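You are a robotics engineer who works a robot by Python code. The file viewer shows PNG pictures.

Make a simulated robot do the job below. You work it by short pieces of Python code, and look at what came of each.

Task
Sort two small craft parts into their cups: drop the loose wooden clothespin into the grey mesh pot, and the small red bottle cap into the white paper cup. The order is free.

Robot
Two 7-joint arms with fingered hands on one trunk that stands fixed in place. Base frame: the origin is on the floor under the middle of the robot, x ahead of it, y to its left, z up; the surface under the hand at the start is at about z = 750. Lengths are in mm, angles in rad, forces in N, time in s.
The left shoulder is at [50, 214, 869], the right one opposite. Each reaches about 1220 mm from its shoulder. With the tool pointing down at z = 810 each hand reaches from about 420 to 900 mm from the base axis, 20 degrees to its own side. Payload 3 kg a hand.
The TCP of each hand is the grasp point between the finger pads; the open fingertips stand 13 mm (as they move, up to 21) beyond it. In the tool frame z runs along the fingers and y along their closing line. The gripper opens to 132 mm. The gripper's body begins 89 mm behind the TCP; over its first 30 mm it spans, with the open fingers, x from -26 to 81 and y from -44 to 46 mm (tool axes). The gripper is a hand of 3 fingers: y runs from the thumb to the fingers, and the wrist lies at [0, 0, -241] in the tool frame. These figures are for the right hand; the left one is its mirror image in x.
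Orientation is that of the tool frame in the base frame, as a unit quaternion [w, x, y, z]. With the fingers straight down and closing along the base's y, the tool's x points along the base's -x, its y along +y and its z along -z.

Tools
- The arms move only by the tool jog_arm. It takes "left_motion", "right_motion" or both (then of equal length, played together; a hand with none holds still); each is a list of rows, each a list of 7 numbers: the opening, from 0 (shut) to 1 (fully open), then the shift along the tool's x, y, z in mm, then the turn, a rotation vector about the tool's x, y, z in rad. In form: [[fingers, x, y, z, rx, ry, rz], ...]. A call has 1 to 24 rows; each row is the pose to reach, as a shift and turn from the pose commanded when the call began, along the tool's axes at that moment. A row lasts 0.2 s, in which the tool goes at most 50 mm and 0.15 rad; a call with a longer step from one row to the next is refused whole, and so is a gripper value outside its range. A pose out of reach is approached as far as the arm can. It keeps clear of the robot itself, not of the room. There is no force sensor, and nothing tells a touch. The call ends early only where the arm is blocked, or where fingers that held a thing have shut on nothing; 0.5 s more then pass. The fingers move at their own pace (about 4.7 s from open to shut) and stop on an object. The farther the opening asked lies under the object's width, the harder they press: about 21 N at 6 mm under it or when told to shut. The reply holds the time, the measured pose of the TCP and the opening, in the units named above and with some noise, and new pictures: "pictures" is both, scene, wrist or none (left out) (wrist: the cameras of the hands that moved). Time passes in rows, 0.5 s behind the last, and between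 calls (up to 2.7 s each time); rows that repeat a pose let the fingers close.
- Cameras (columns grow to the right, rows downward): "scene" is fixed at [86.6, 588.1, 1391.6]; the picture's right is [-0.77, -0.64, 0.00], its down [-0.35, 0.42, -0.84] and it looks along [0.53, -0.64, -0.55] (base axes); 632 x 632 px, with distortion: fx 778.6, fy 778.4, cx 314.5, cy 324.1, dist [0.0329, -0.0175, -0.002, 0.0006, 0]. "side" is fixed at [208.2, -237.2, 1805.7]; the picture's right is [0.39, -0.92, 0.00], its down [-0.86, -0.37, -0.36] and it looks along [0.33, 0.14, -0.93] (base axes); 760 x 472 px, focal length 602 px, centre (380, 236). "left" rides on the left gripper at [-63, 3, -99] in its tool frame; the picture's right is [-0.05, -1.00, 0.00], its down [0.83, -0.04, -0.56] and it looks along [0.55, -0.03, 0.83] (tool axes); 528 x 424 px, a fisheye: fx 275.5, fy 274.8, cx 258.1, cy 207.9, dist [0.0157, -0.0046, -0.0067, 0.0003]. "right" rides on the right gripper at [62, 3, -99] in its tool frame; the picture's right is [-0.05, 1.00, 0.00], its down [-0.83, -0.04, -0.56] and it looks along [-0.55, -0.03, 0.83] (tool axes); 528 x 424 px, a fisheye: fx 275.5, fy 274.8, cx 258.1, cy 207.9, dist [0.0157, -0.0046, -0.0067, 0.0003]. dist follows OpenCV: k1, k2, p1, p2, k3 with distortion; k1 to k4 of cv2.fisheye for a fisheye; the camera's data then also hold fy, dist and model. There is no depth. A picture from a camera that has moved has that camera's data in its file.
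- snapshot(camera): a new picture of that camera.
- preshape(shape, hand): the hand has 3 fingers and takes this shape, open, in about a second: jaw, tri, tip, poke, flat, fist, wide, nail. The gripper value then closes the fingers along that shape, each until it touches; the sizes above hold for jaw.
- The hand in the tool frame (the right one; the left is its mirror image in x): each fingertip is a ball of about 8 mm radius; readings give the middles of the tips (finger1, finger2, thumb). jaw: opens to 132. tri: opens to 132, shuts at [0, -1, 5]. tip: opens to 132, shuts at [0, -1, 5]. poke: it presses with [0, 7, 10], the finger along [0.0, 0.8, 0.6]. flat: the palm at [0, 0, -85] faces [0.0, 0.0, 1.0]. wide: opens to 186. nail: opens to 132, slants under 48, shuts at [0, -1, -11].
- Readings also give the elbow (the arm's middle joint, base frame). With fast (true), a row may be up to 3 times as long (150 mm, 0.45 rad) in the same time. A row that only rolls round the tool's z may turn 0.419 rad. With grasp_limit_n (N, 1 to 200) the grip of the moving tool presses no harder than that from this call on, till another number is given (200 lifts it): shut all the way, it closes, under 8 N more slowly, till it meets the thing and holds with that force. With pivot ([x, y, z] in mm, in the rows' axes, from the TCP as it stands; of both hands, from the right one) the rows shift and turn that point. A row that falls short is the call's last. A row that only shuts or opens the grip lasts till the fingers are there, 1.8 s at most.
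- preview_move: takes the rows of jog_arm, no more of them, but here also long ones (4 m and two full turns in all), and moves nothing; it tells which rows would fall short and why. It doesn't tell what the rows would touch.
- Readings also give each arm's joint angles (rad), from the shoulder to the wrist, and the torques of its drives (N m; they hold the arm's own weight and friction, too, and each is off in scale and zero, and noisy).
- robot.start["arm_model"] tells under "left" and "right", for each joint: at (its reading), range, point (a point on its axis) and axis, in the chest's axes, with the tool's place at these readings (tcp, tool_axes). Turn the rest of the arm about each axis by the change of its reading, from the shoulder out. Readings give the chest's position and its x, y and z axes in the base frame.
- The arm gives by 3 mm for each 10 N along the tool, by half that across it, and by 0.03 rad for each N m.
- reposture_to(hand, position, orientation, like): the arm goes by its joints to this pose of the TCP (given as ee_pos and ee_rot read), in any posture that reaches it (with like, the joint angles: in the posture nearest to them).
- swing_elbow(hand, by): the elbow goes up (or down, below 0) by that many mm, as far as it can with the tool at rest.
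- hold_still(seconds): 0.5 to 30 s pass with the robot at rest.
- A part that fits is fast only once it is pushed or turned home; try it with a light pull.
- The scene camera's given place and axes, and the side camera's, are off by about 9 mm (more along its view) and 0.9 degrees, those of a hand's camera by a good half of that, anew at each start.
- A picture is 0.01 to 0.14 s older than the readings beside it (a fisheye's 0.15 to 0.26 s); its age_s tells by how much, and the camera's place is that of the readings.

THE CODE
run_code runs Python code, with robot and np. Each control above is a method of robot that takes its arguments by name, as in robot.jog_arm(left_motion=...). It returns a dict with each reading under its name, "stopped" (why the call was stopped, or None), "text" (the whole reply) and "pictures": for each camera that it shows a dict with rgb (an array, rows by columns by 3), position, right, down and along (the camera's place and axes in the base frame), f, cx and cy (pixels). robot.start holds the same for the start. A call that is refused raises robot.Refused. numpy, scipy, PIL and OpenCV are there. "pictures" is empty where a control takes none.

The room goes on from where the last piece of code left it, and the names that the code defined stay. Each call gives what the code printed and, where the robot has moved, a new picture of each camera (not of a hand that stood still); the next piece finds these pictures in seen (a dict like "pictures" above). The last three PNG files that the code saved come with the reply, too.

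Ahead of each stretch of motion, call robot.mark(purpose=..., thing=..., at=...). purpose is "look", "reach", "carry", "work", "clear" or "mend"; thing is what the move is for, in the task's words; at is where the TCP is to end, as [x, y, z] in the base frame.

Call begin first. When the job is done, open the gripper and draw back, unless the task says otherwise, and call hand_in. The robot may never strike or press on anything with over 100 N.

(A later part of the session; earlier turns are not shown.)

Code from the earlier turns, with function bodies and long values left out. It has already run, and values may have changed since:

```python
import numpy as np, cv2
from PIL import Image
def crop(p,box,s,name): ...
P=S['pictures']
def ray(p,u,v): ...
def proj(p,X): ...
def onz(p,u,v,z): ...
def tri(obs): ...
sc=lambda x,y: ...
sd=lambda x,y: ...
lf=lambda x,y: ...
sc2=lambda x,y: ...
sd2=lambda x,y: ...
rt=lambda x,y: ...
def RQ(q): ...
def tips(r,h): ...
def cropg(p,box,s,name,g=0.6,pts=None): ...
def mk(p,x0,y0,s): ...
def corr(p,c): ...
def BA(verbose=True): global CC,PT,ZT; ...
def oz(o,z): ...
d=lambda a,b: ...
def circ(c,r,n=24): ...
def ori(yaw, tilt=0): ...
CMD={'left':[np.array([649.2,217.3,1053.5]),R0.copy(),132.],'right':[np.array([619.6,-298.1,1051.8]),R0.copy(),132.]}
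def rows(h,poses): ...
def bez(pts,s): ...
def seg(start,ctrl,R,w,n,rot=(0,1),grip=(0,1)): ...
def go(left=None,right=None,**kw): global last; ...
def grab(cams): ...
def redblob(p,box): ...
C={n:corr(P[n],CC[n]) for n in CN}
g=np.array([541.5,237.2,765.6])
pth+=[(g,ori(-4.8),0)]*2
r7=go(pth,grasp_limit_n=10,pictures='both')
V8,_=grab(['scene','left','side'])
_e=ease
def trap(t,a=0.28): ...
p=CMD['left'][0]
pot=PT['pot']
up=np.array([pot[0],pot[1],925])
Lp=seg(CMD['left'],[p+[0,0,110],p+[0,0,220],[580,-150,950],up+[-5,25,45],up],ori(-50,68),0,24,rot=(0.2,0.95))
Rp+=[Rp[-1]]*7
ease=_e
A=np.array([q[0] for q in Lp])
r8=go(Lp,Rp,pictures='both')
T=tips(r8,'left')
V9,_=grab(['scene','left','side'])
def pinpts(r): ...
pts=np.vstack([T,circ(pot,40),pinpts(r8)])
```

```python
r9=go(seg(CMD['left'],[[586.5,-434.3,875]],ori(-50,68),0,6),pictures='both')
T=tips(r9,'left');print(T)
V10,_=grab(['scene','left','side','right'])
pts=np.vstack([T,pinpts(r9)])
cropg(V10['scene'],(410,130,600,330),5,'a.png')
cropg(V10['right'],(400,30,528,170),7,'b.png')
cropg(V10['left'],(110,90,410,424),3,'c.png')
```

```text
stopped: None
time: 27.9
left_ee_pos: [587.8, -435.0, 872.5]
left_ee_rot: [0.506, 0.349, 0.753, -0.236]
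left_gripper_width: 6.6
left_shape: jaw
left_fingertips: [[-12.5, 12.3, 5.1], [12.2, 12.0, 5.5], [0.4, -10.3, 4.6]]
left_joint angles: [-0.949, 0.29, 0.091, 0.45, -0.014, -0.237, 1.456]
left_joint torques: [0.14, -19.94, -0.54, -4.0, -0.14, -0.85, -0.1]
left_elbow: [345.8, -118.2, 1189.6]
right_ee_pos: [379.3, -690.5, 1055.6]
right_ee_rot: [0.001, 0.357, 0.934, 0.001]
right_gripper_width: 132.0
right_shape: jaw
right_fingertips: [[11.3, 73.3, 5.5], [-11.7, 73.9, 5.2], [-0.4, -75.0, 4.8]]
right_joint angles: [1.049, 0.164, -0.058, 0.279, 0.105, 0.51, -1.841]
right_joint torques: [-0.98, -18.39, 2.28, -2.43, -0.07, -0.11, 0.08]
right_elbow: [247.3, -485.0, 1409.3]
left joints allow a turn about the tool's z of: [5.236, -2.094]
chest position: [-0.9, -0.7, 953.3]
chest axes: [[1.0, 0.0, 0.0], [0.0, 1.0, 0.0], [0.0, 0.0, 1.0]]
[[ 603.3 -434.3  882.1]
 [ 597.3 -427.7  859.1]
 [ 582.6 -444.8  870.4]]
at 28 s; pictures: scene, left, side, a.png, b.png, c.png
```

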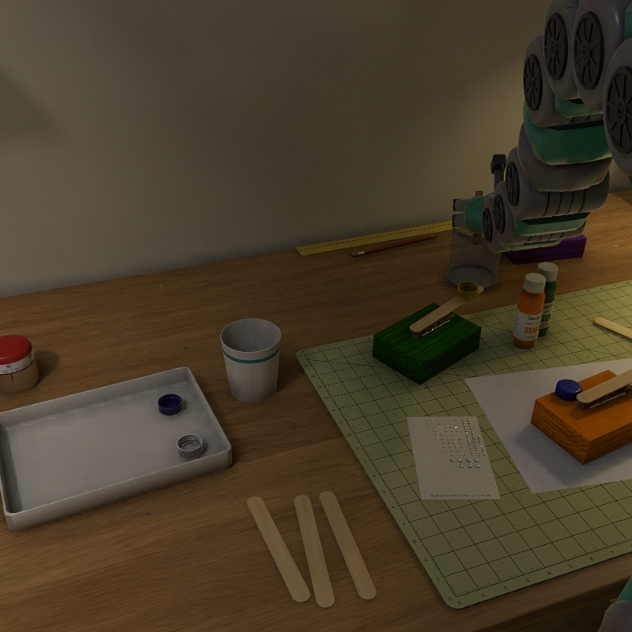

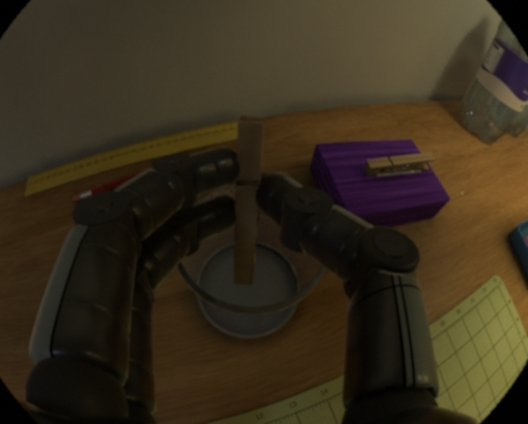

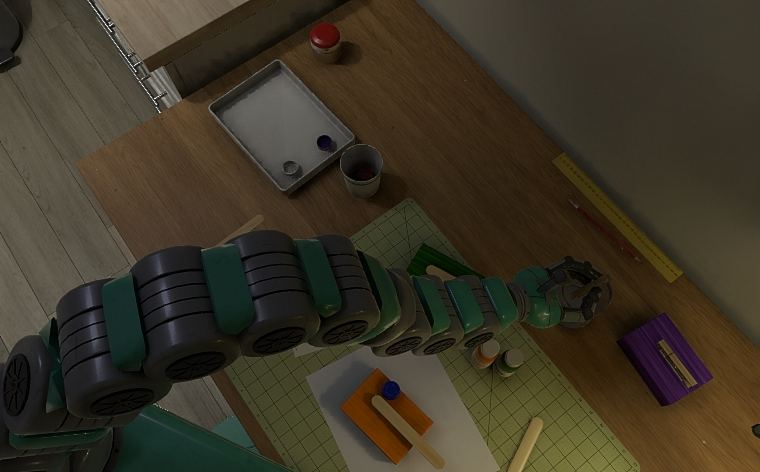

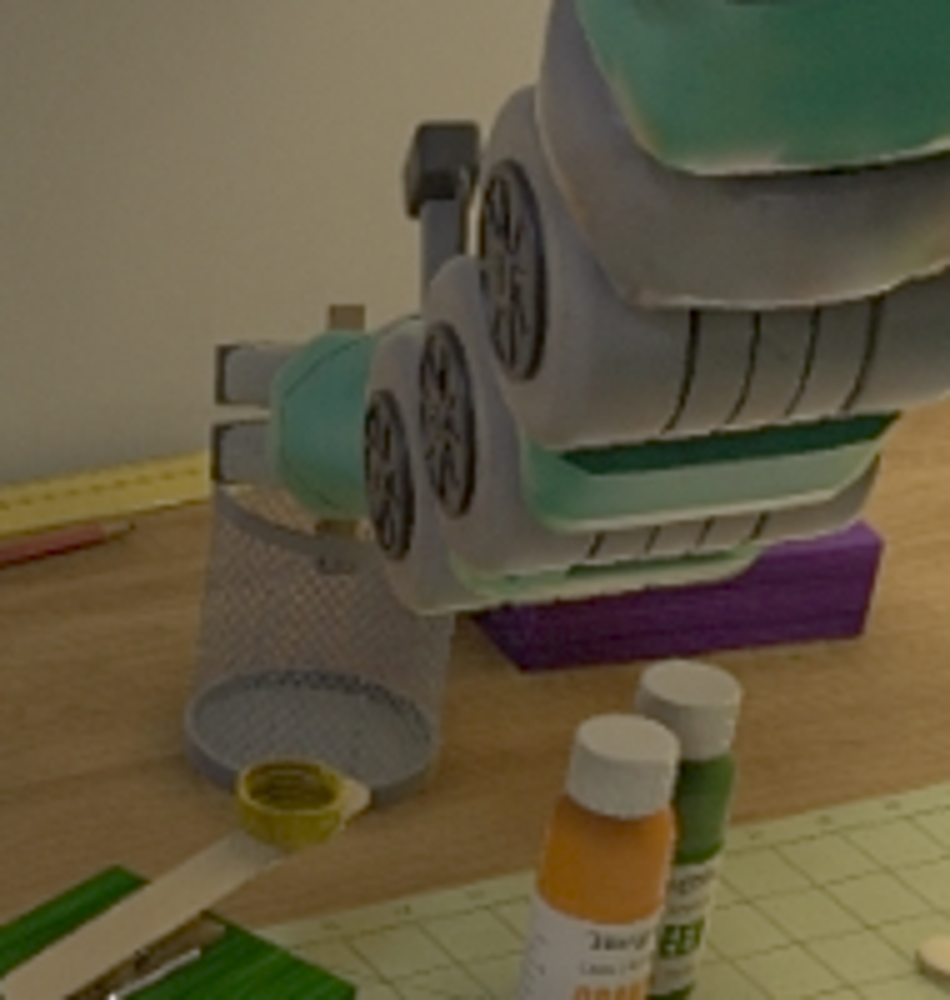

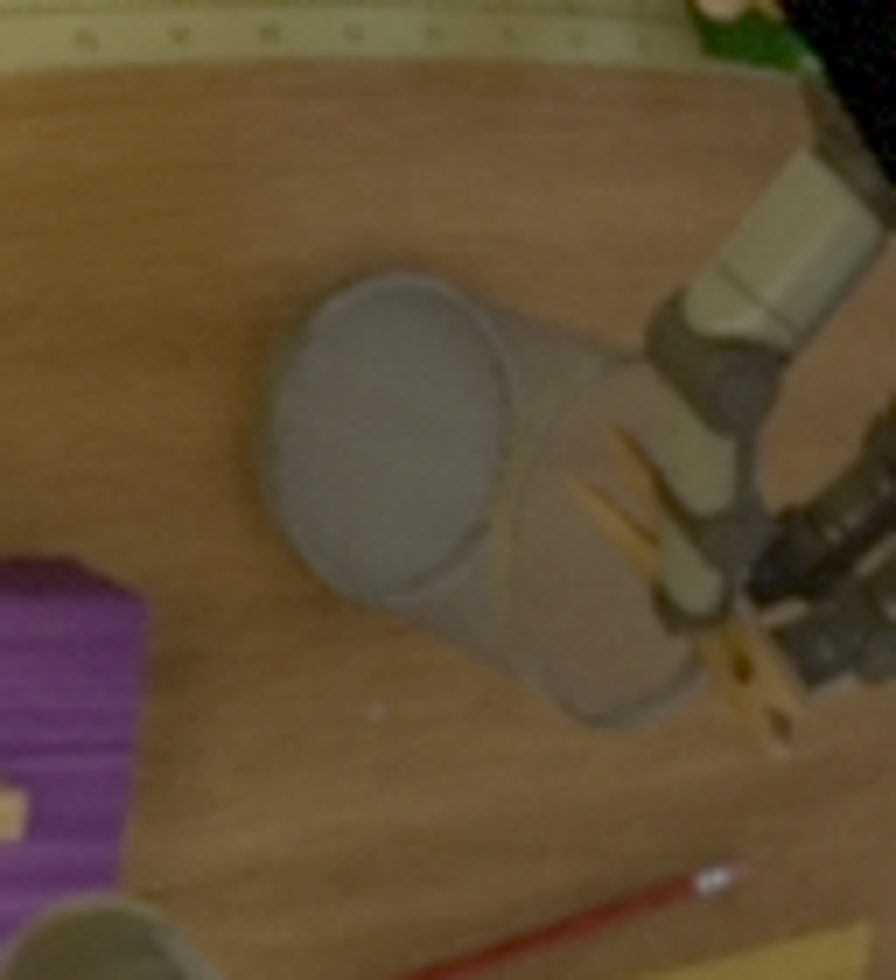

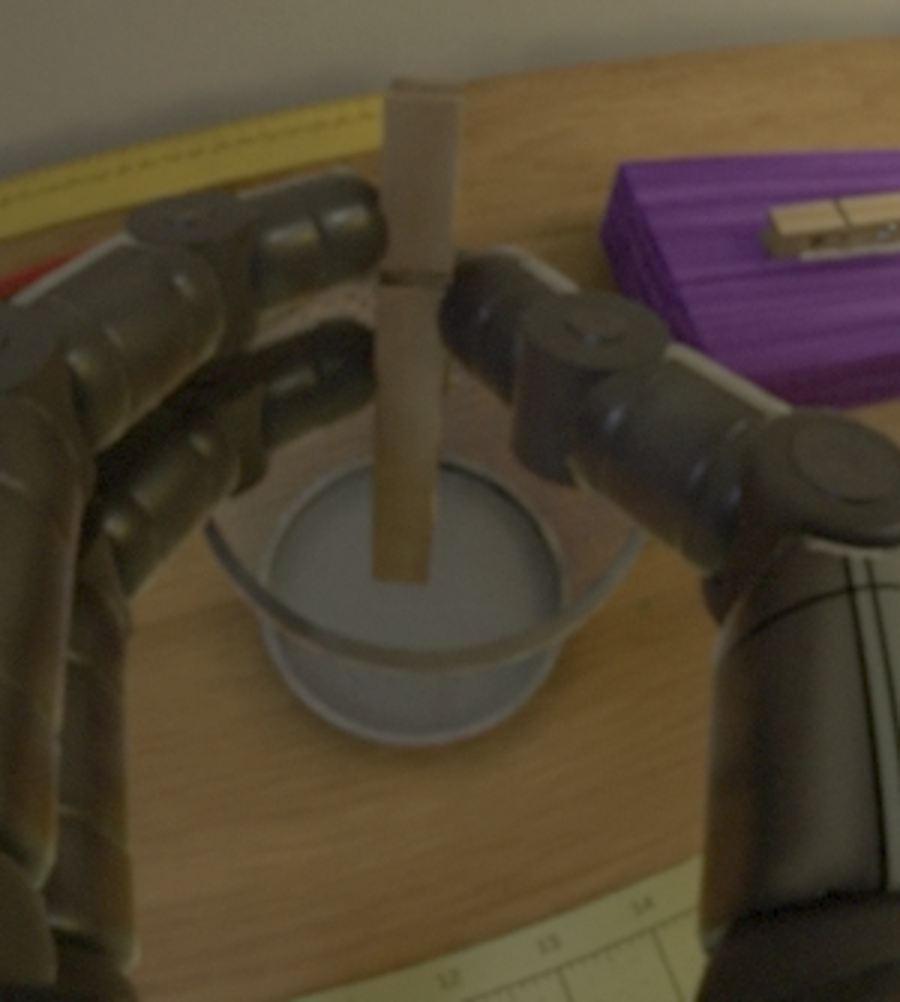

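```python
robot.mark(purpose='clear',thing='loose wooden clothespin',at=[545,-385,985])
p,Rc,w=CMD['left']
r10=go([(p,Rc,30)],pictures='both')
V11,_=grab(['scene','left','side','right'])
cropg(V11['scene'],(410,130,600,330),5,'a.png')
cropg(V11['right'],(400,30,528,170),7,'b.png')
cropg(V11['left'],(110,90,410,424),3,'c.png')
```

```text
stopped: None
time: 29.3
left_ee_pos: [587.9, -435.0, 873.0]
left_ee_rot: [0.506, 0.349, 0.753, -0.236]
left_gripper_width: 29.2
left_shape: jaw
left_fingertips: [[-11.4, 23.3, 5.5], [12.1, 22.5, 4.9], [-0.1, -24.0, 4.4]]
left_joint angles: [-0.949, 0.29, 0.091, 0.45, -0.014, -0.237, 1.454]
left_joint torques: [0.38, -19.27, -0.45, -3.58, -0.22, -0.98, -0.06]
left_elbow: [341.3, -120.2, 1193.0]
right_ee_pos: [379.3, -690.5, 1055.5]
right_ee_rot: [0.001, 0.357, 0.934, 0.001]
right_gripper_width: 132.0
right_shape: jaw
right_fingertips: [[11.3, 73.3, 5.5], [-11.7, 73.9, 5.2], [-0.4, -75.0, 4.8]]
right_joint angles: [1.049, 0.164, -0.058, 0.279, 0.105, 0.51, -1.841]
right_joint torques: [-1.2, -18.5, 2.26, -2.9, -0.06, -0.03, 0.12]
right_elbow: [247.3, -485.0, 1409.3]
left joints allow a turn about the tool's z of: [5.236, -2.094]
chest position: [-0.9, -0.7, 953.3]
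chest axes: [[1.0, 0.0, 0.0], [0.0, 1.0, 0.0], [0.0, 0.0, 1.0]]
at 29 s; pictures: scene, left, side, a.png, b.png, c.png
```

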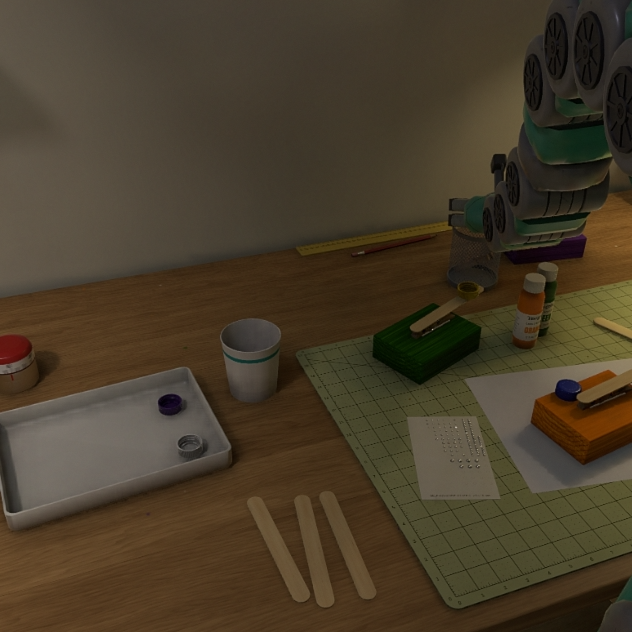

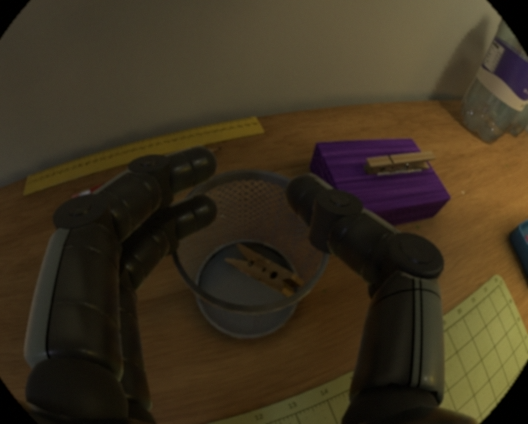

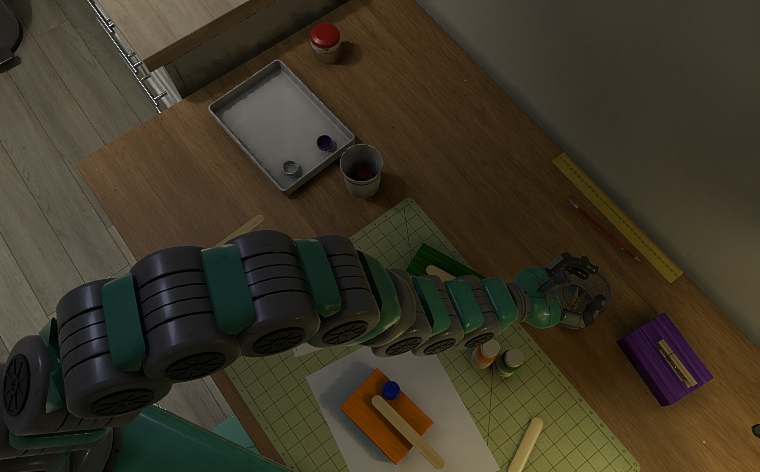

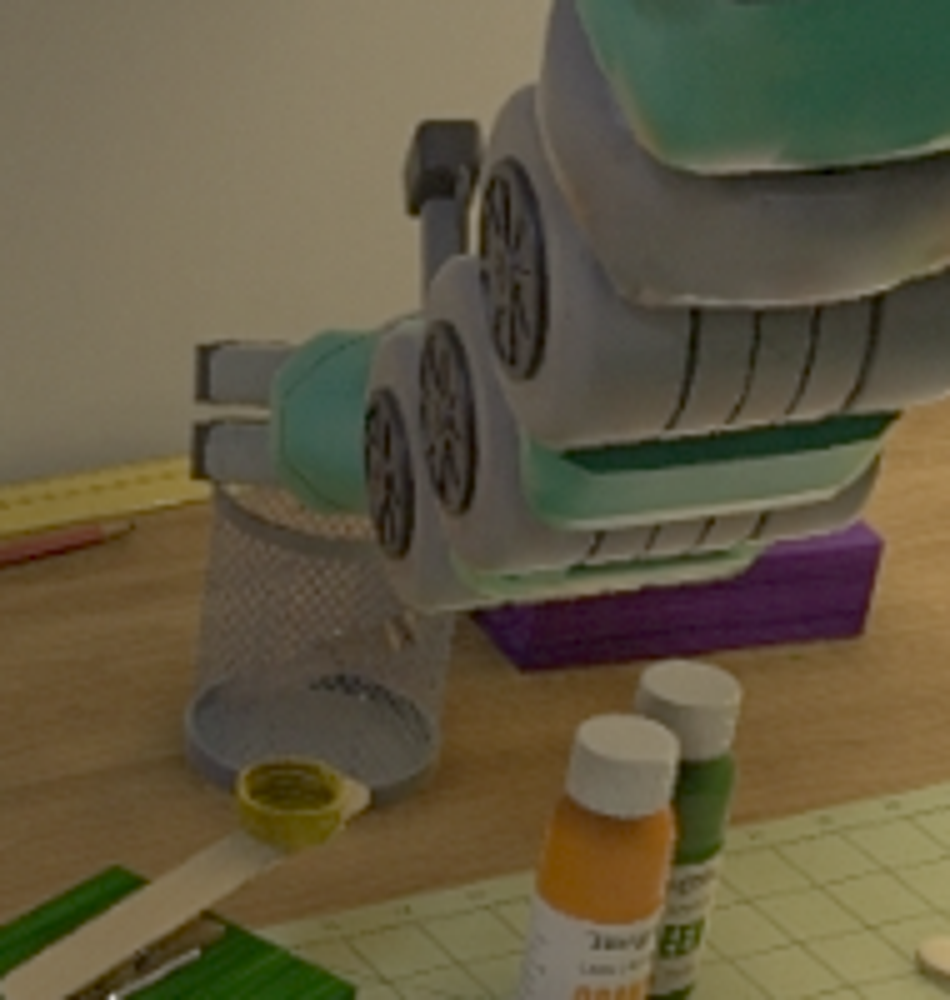

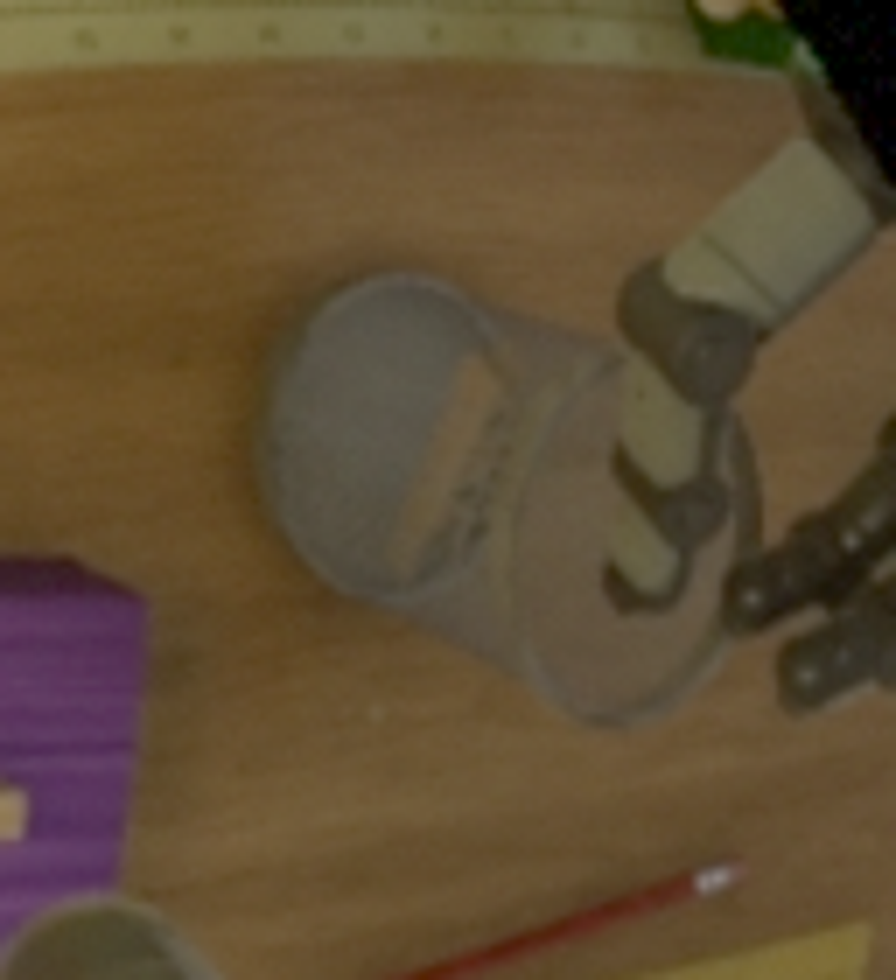

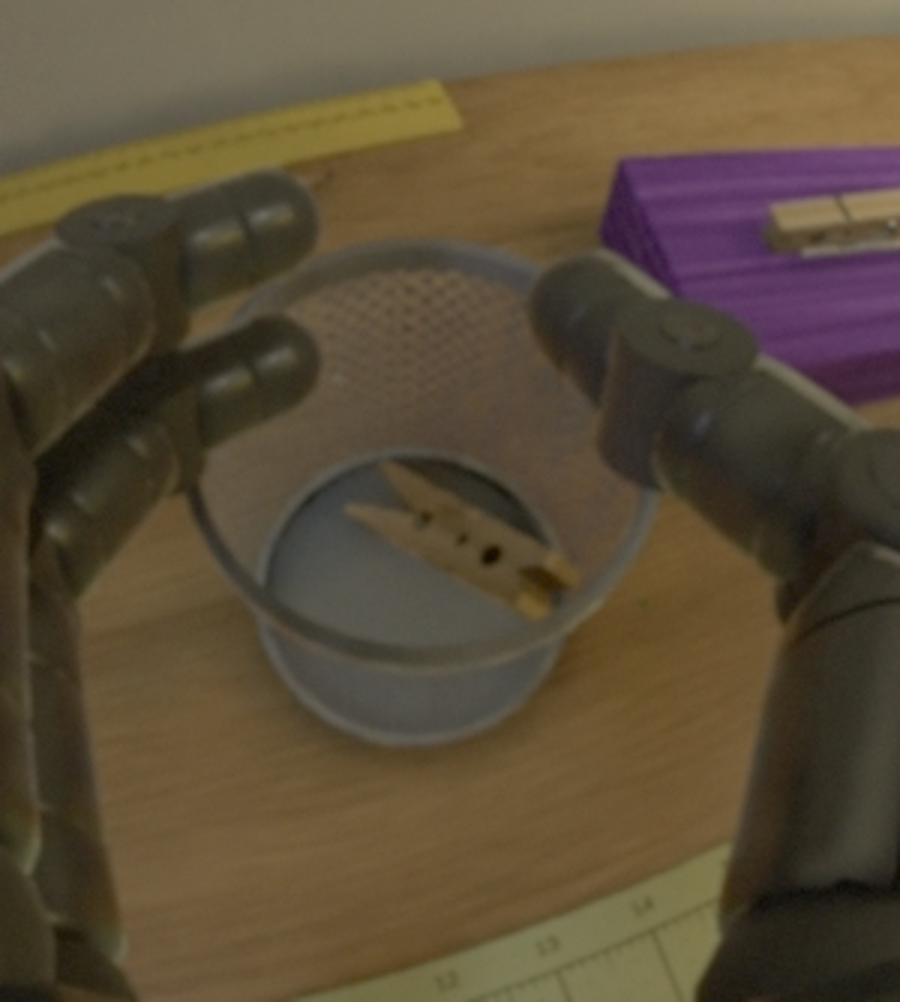

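```python
robot.mark(purpose='clear',thing='loose wooden clothespin',at=[580,-280,1010])
p=CMD['left'][0]
pth=seg(CMD['left'],[p+[0,0,90],[580,-280,1010]],ori(-43,50),110,14,rot=(0.25,1))
r11=go(pth,pictures='both')
V12,_=grab(['scene','left','side','right'])
cropg(V12['side'],(300,110,420,220),7,'a.png',g=0.5)
cropg(V12['side'],(520,240,650,360),7,'b.png',g=0.5)
Image.fromarray(np.hstack([P['scene']['rgb'],V12['scene']['rgb']])).save('c.png')
```

```text
stopped: None
time: 32.6
left_ee_pos: [580.3, -280.5, 1009.1]
left_ee_rot: [0.395, 0.332, 0.843, -0.155]
left_gripper_width: 105.6
left_shape: jaw
left_fingertips: [[-11.9, 62.9, 5.0], [12.4, 63.4, 4.4], [0.0, -63.5, 3.4]]
left_joint angles: [-0.754, 0.131, 0.007, 0.478, 0.157, -0.014, 1.403]
left_joint torques: [0.6, -15.47, 0.45, -4.11, -0.02, -0.72, -0.04]
left_elbow: [285.4, -4.9, 1361.0]
right_ee_pos: [379.4, -690.5, 1055.6]
right_ee_rot: [0.001, 0.357, 0.934, 0.001]
right_gripper_width: 132.0
right_shape: jaw
right_fingertips: [[11.3, 73.3, 5.5], [-11.7, 73.9, 5.2], [-0.4, -75.0, 4.8]]
right_joint angles: [1.049, 0.164, -0.058, 0.279, 0.105, 0.51, -1.841]
right_joint torques: [-1.28, -17.96, 2.11, -2.27, -0.04, 0.01, 0.03]
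right_elbow: [247.3, -485.0, 1409.3]
left joints allow a turn about the tool's z of: [6.283, -3.491]
chest position: [-0.9, -0.7, 953.3]
chest axes: [[1.0, 0.0, 0.0], [0.0, 1.0, 0.0], [0.0, 0.0, 1.0]]
at 33 s; pictures: scene, left, side, a.png, b.png, c.png
```

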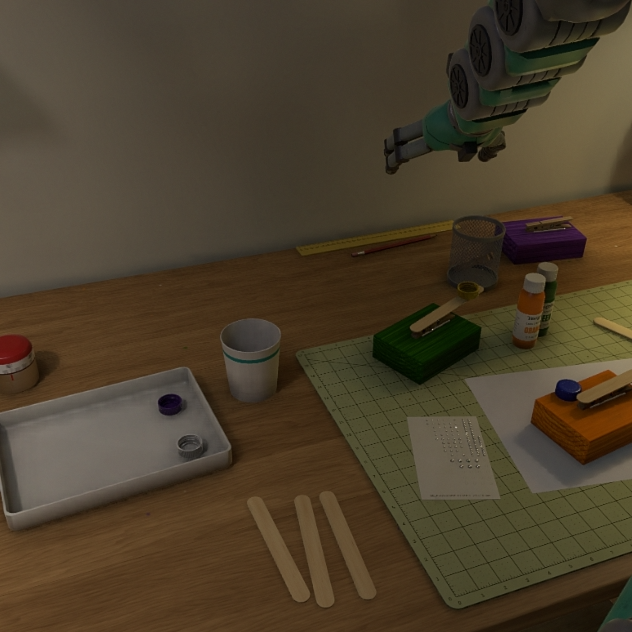

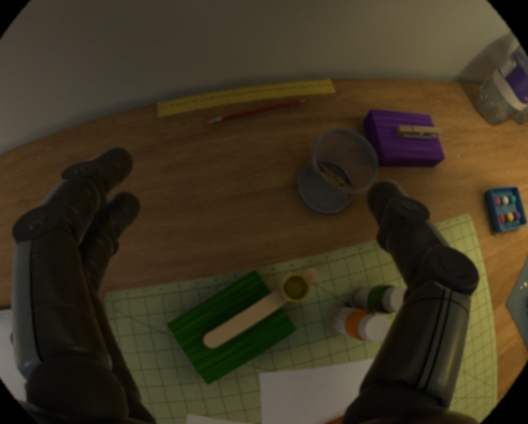

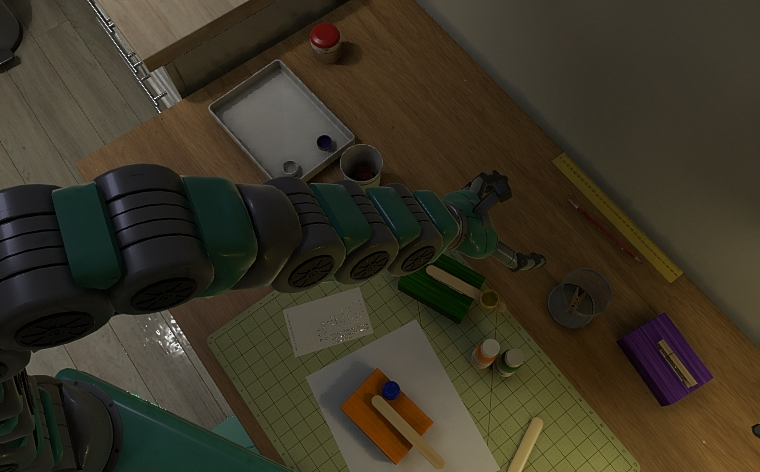

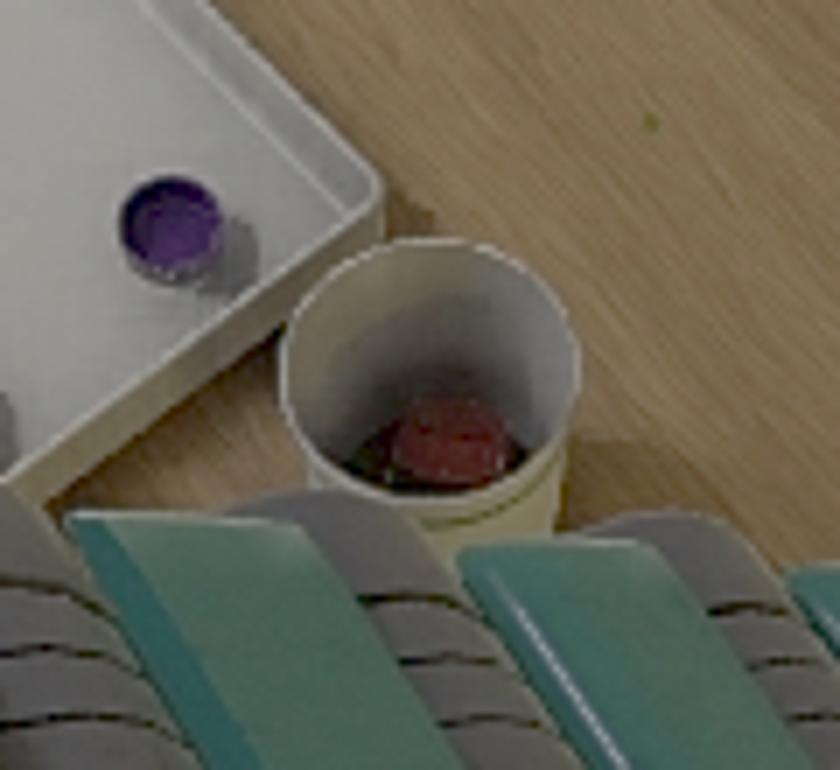

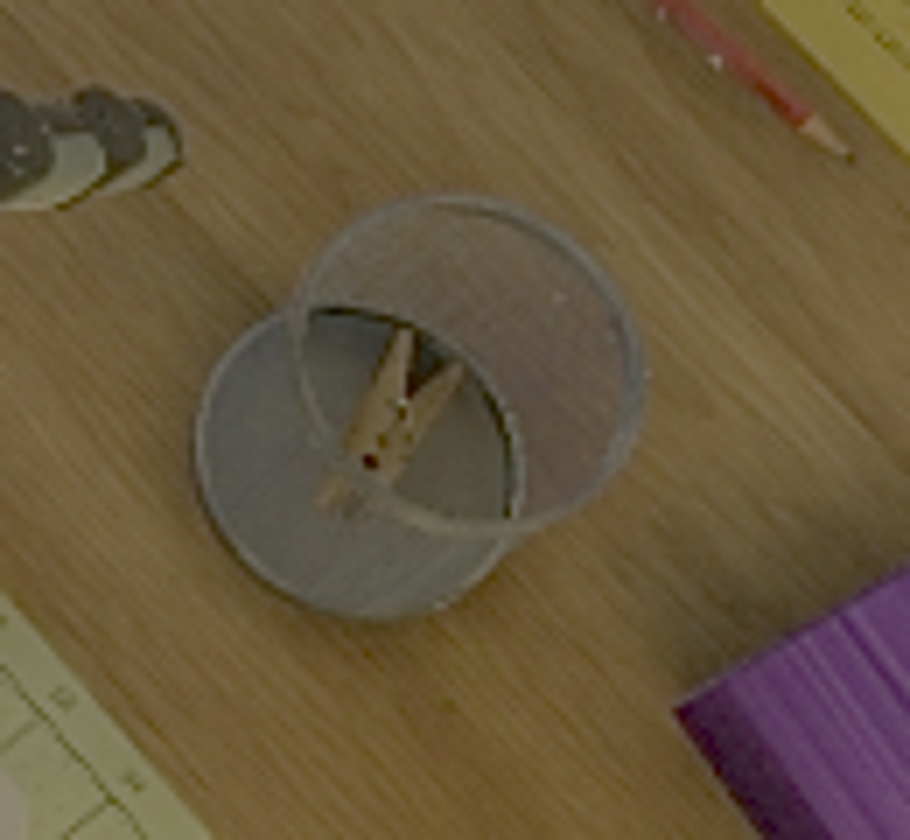

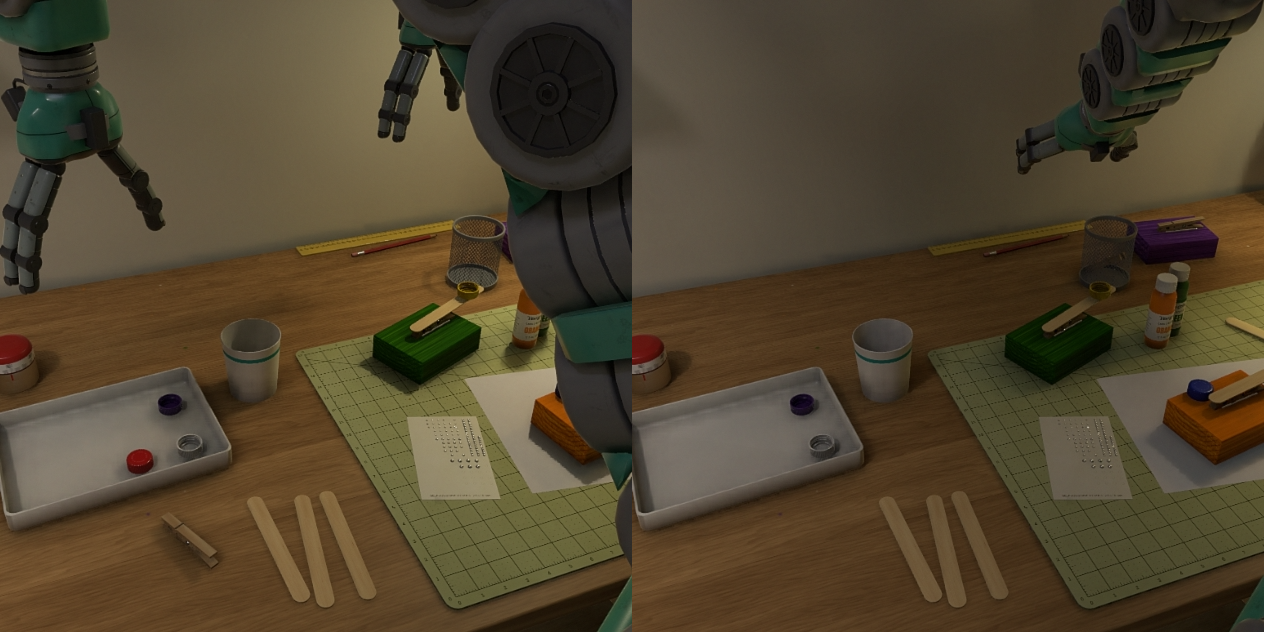

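```python
g=lambda a:(255*(a/255.)**0.7).astype(np.uint8)
Image.fromarray(np.vstack([g(P['side']['rgb']),g(V12['side']['rgb'])])).save('a.png')
cropg(V12['right'],(0,0,528,424),2,'b.png',g=0.8)
cropg(V12['left'],(0,0,528,424),2,'c.png',g=0.7)
```

```text
at 33 s; pictures: a.png, b.png, c.png
```

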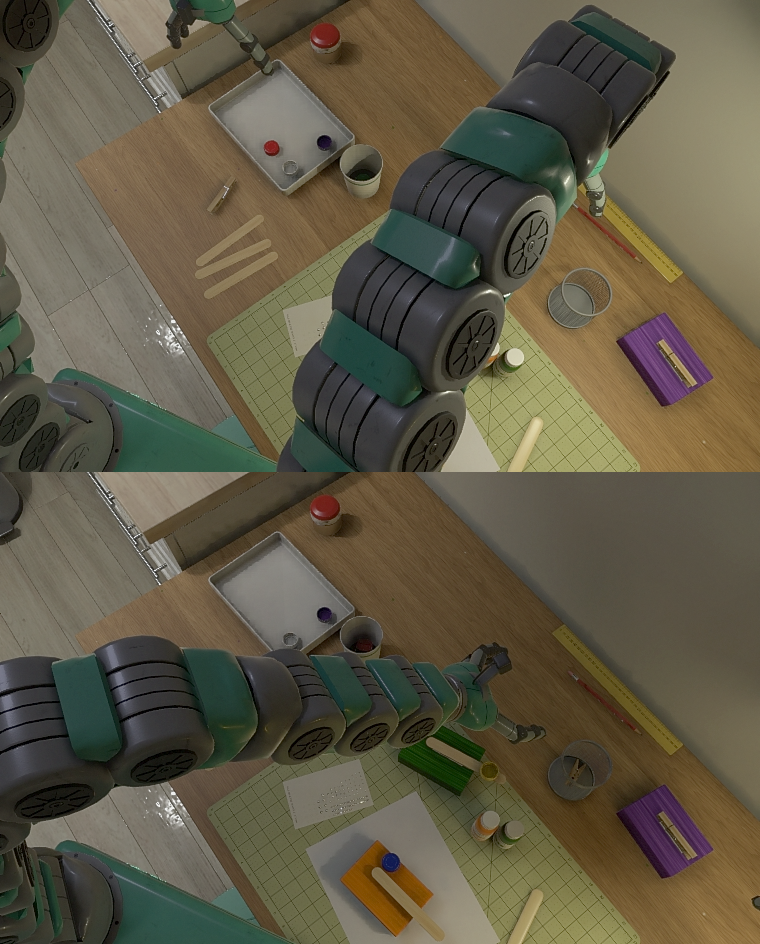

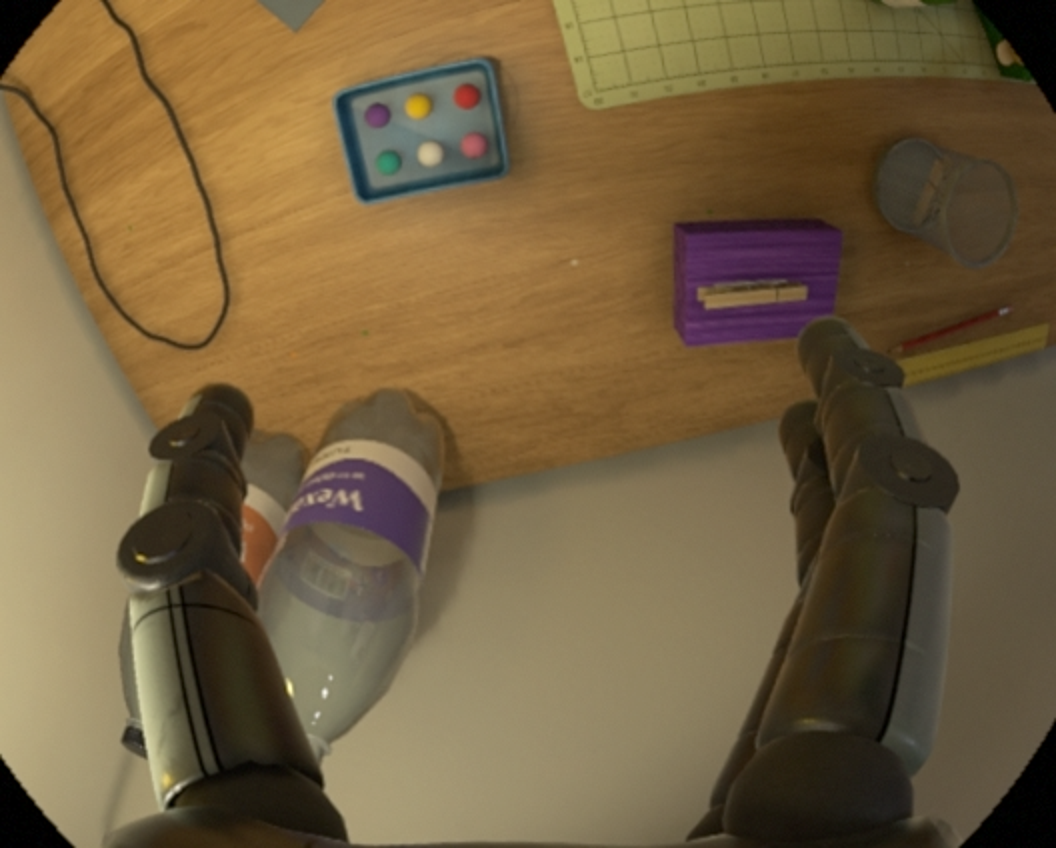

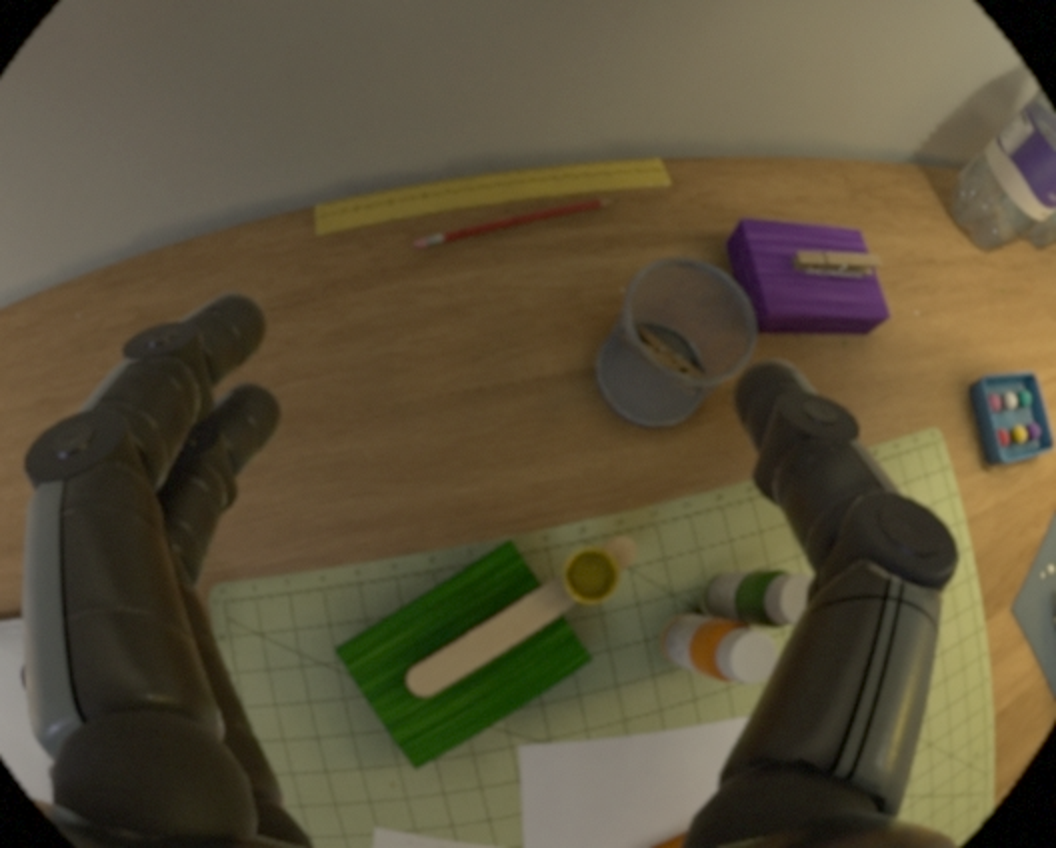

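Request:
hand_in()

```text
Handed in.
```

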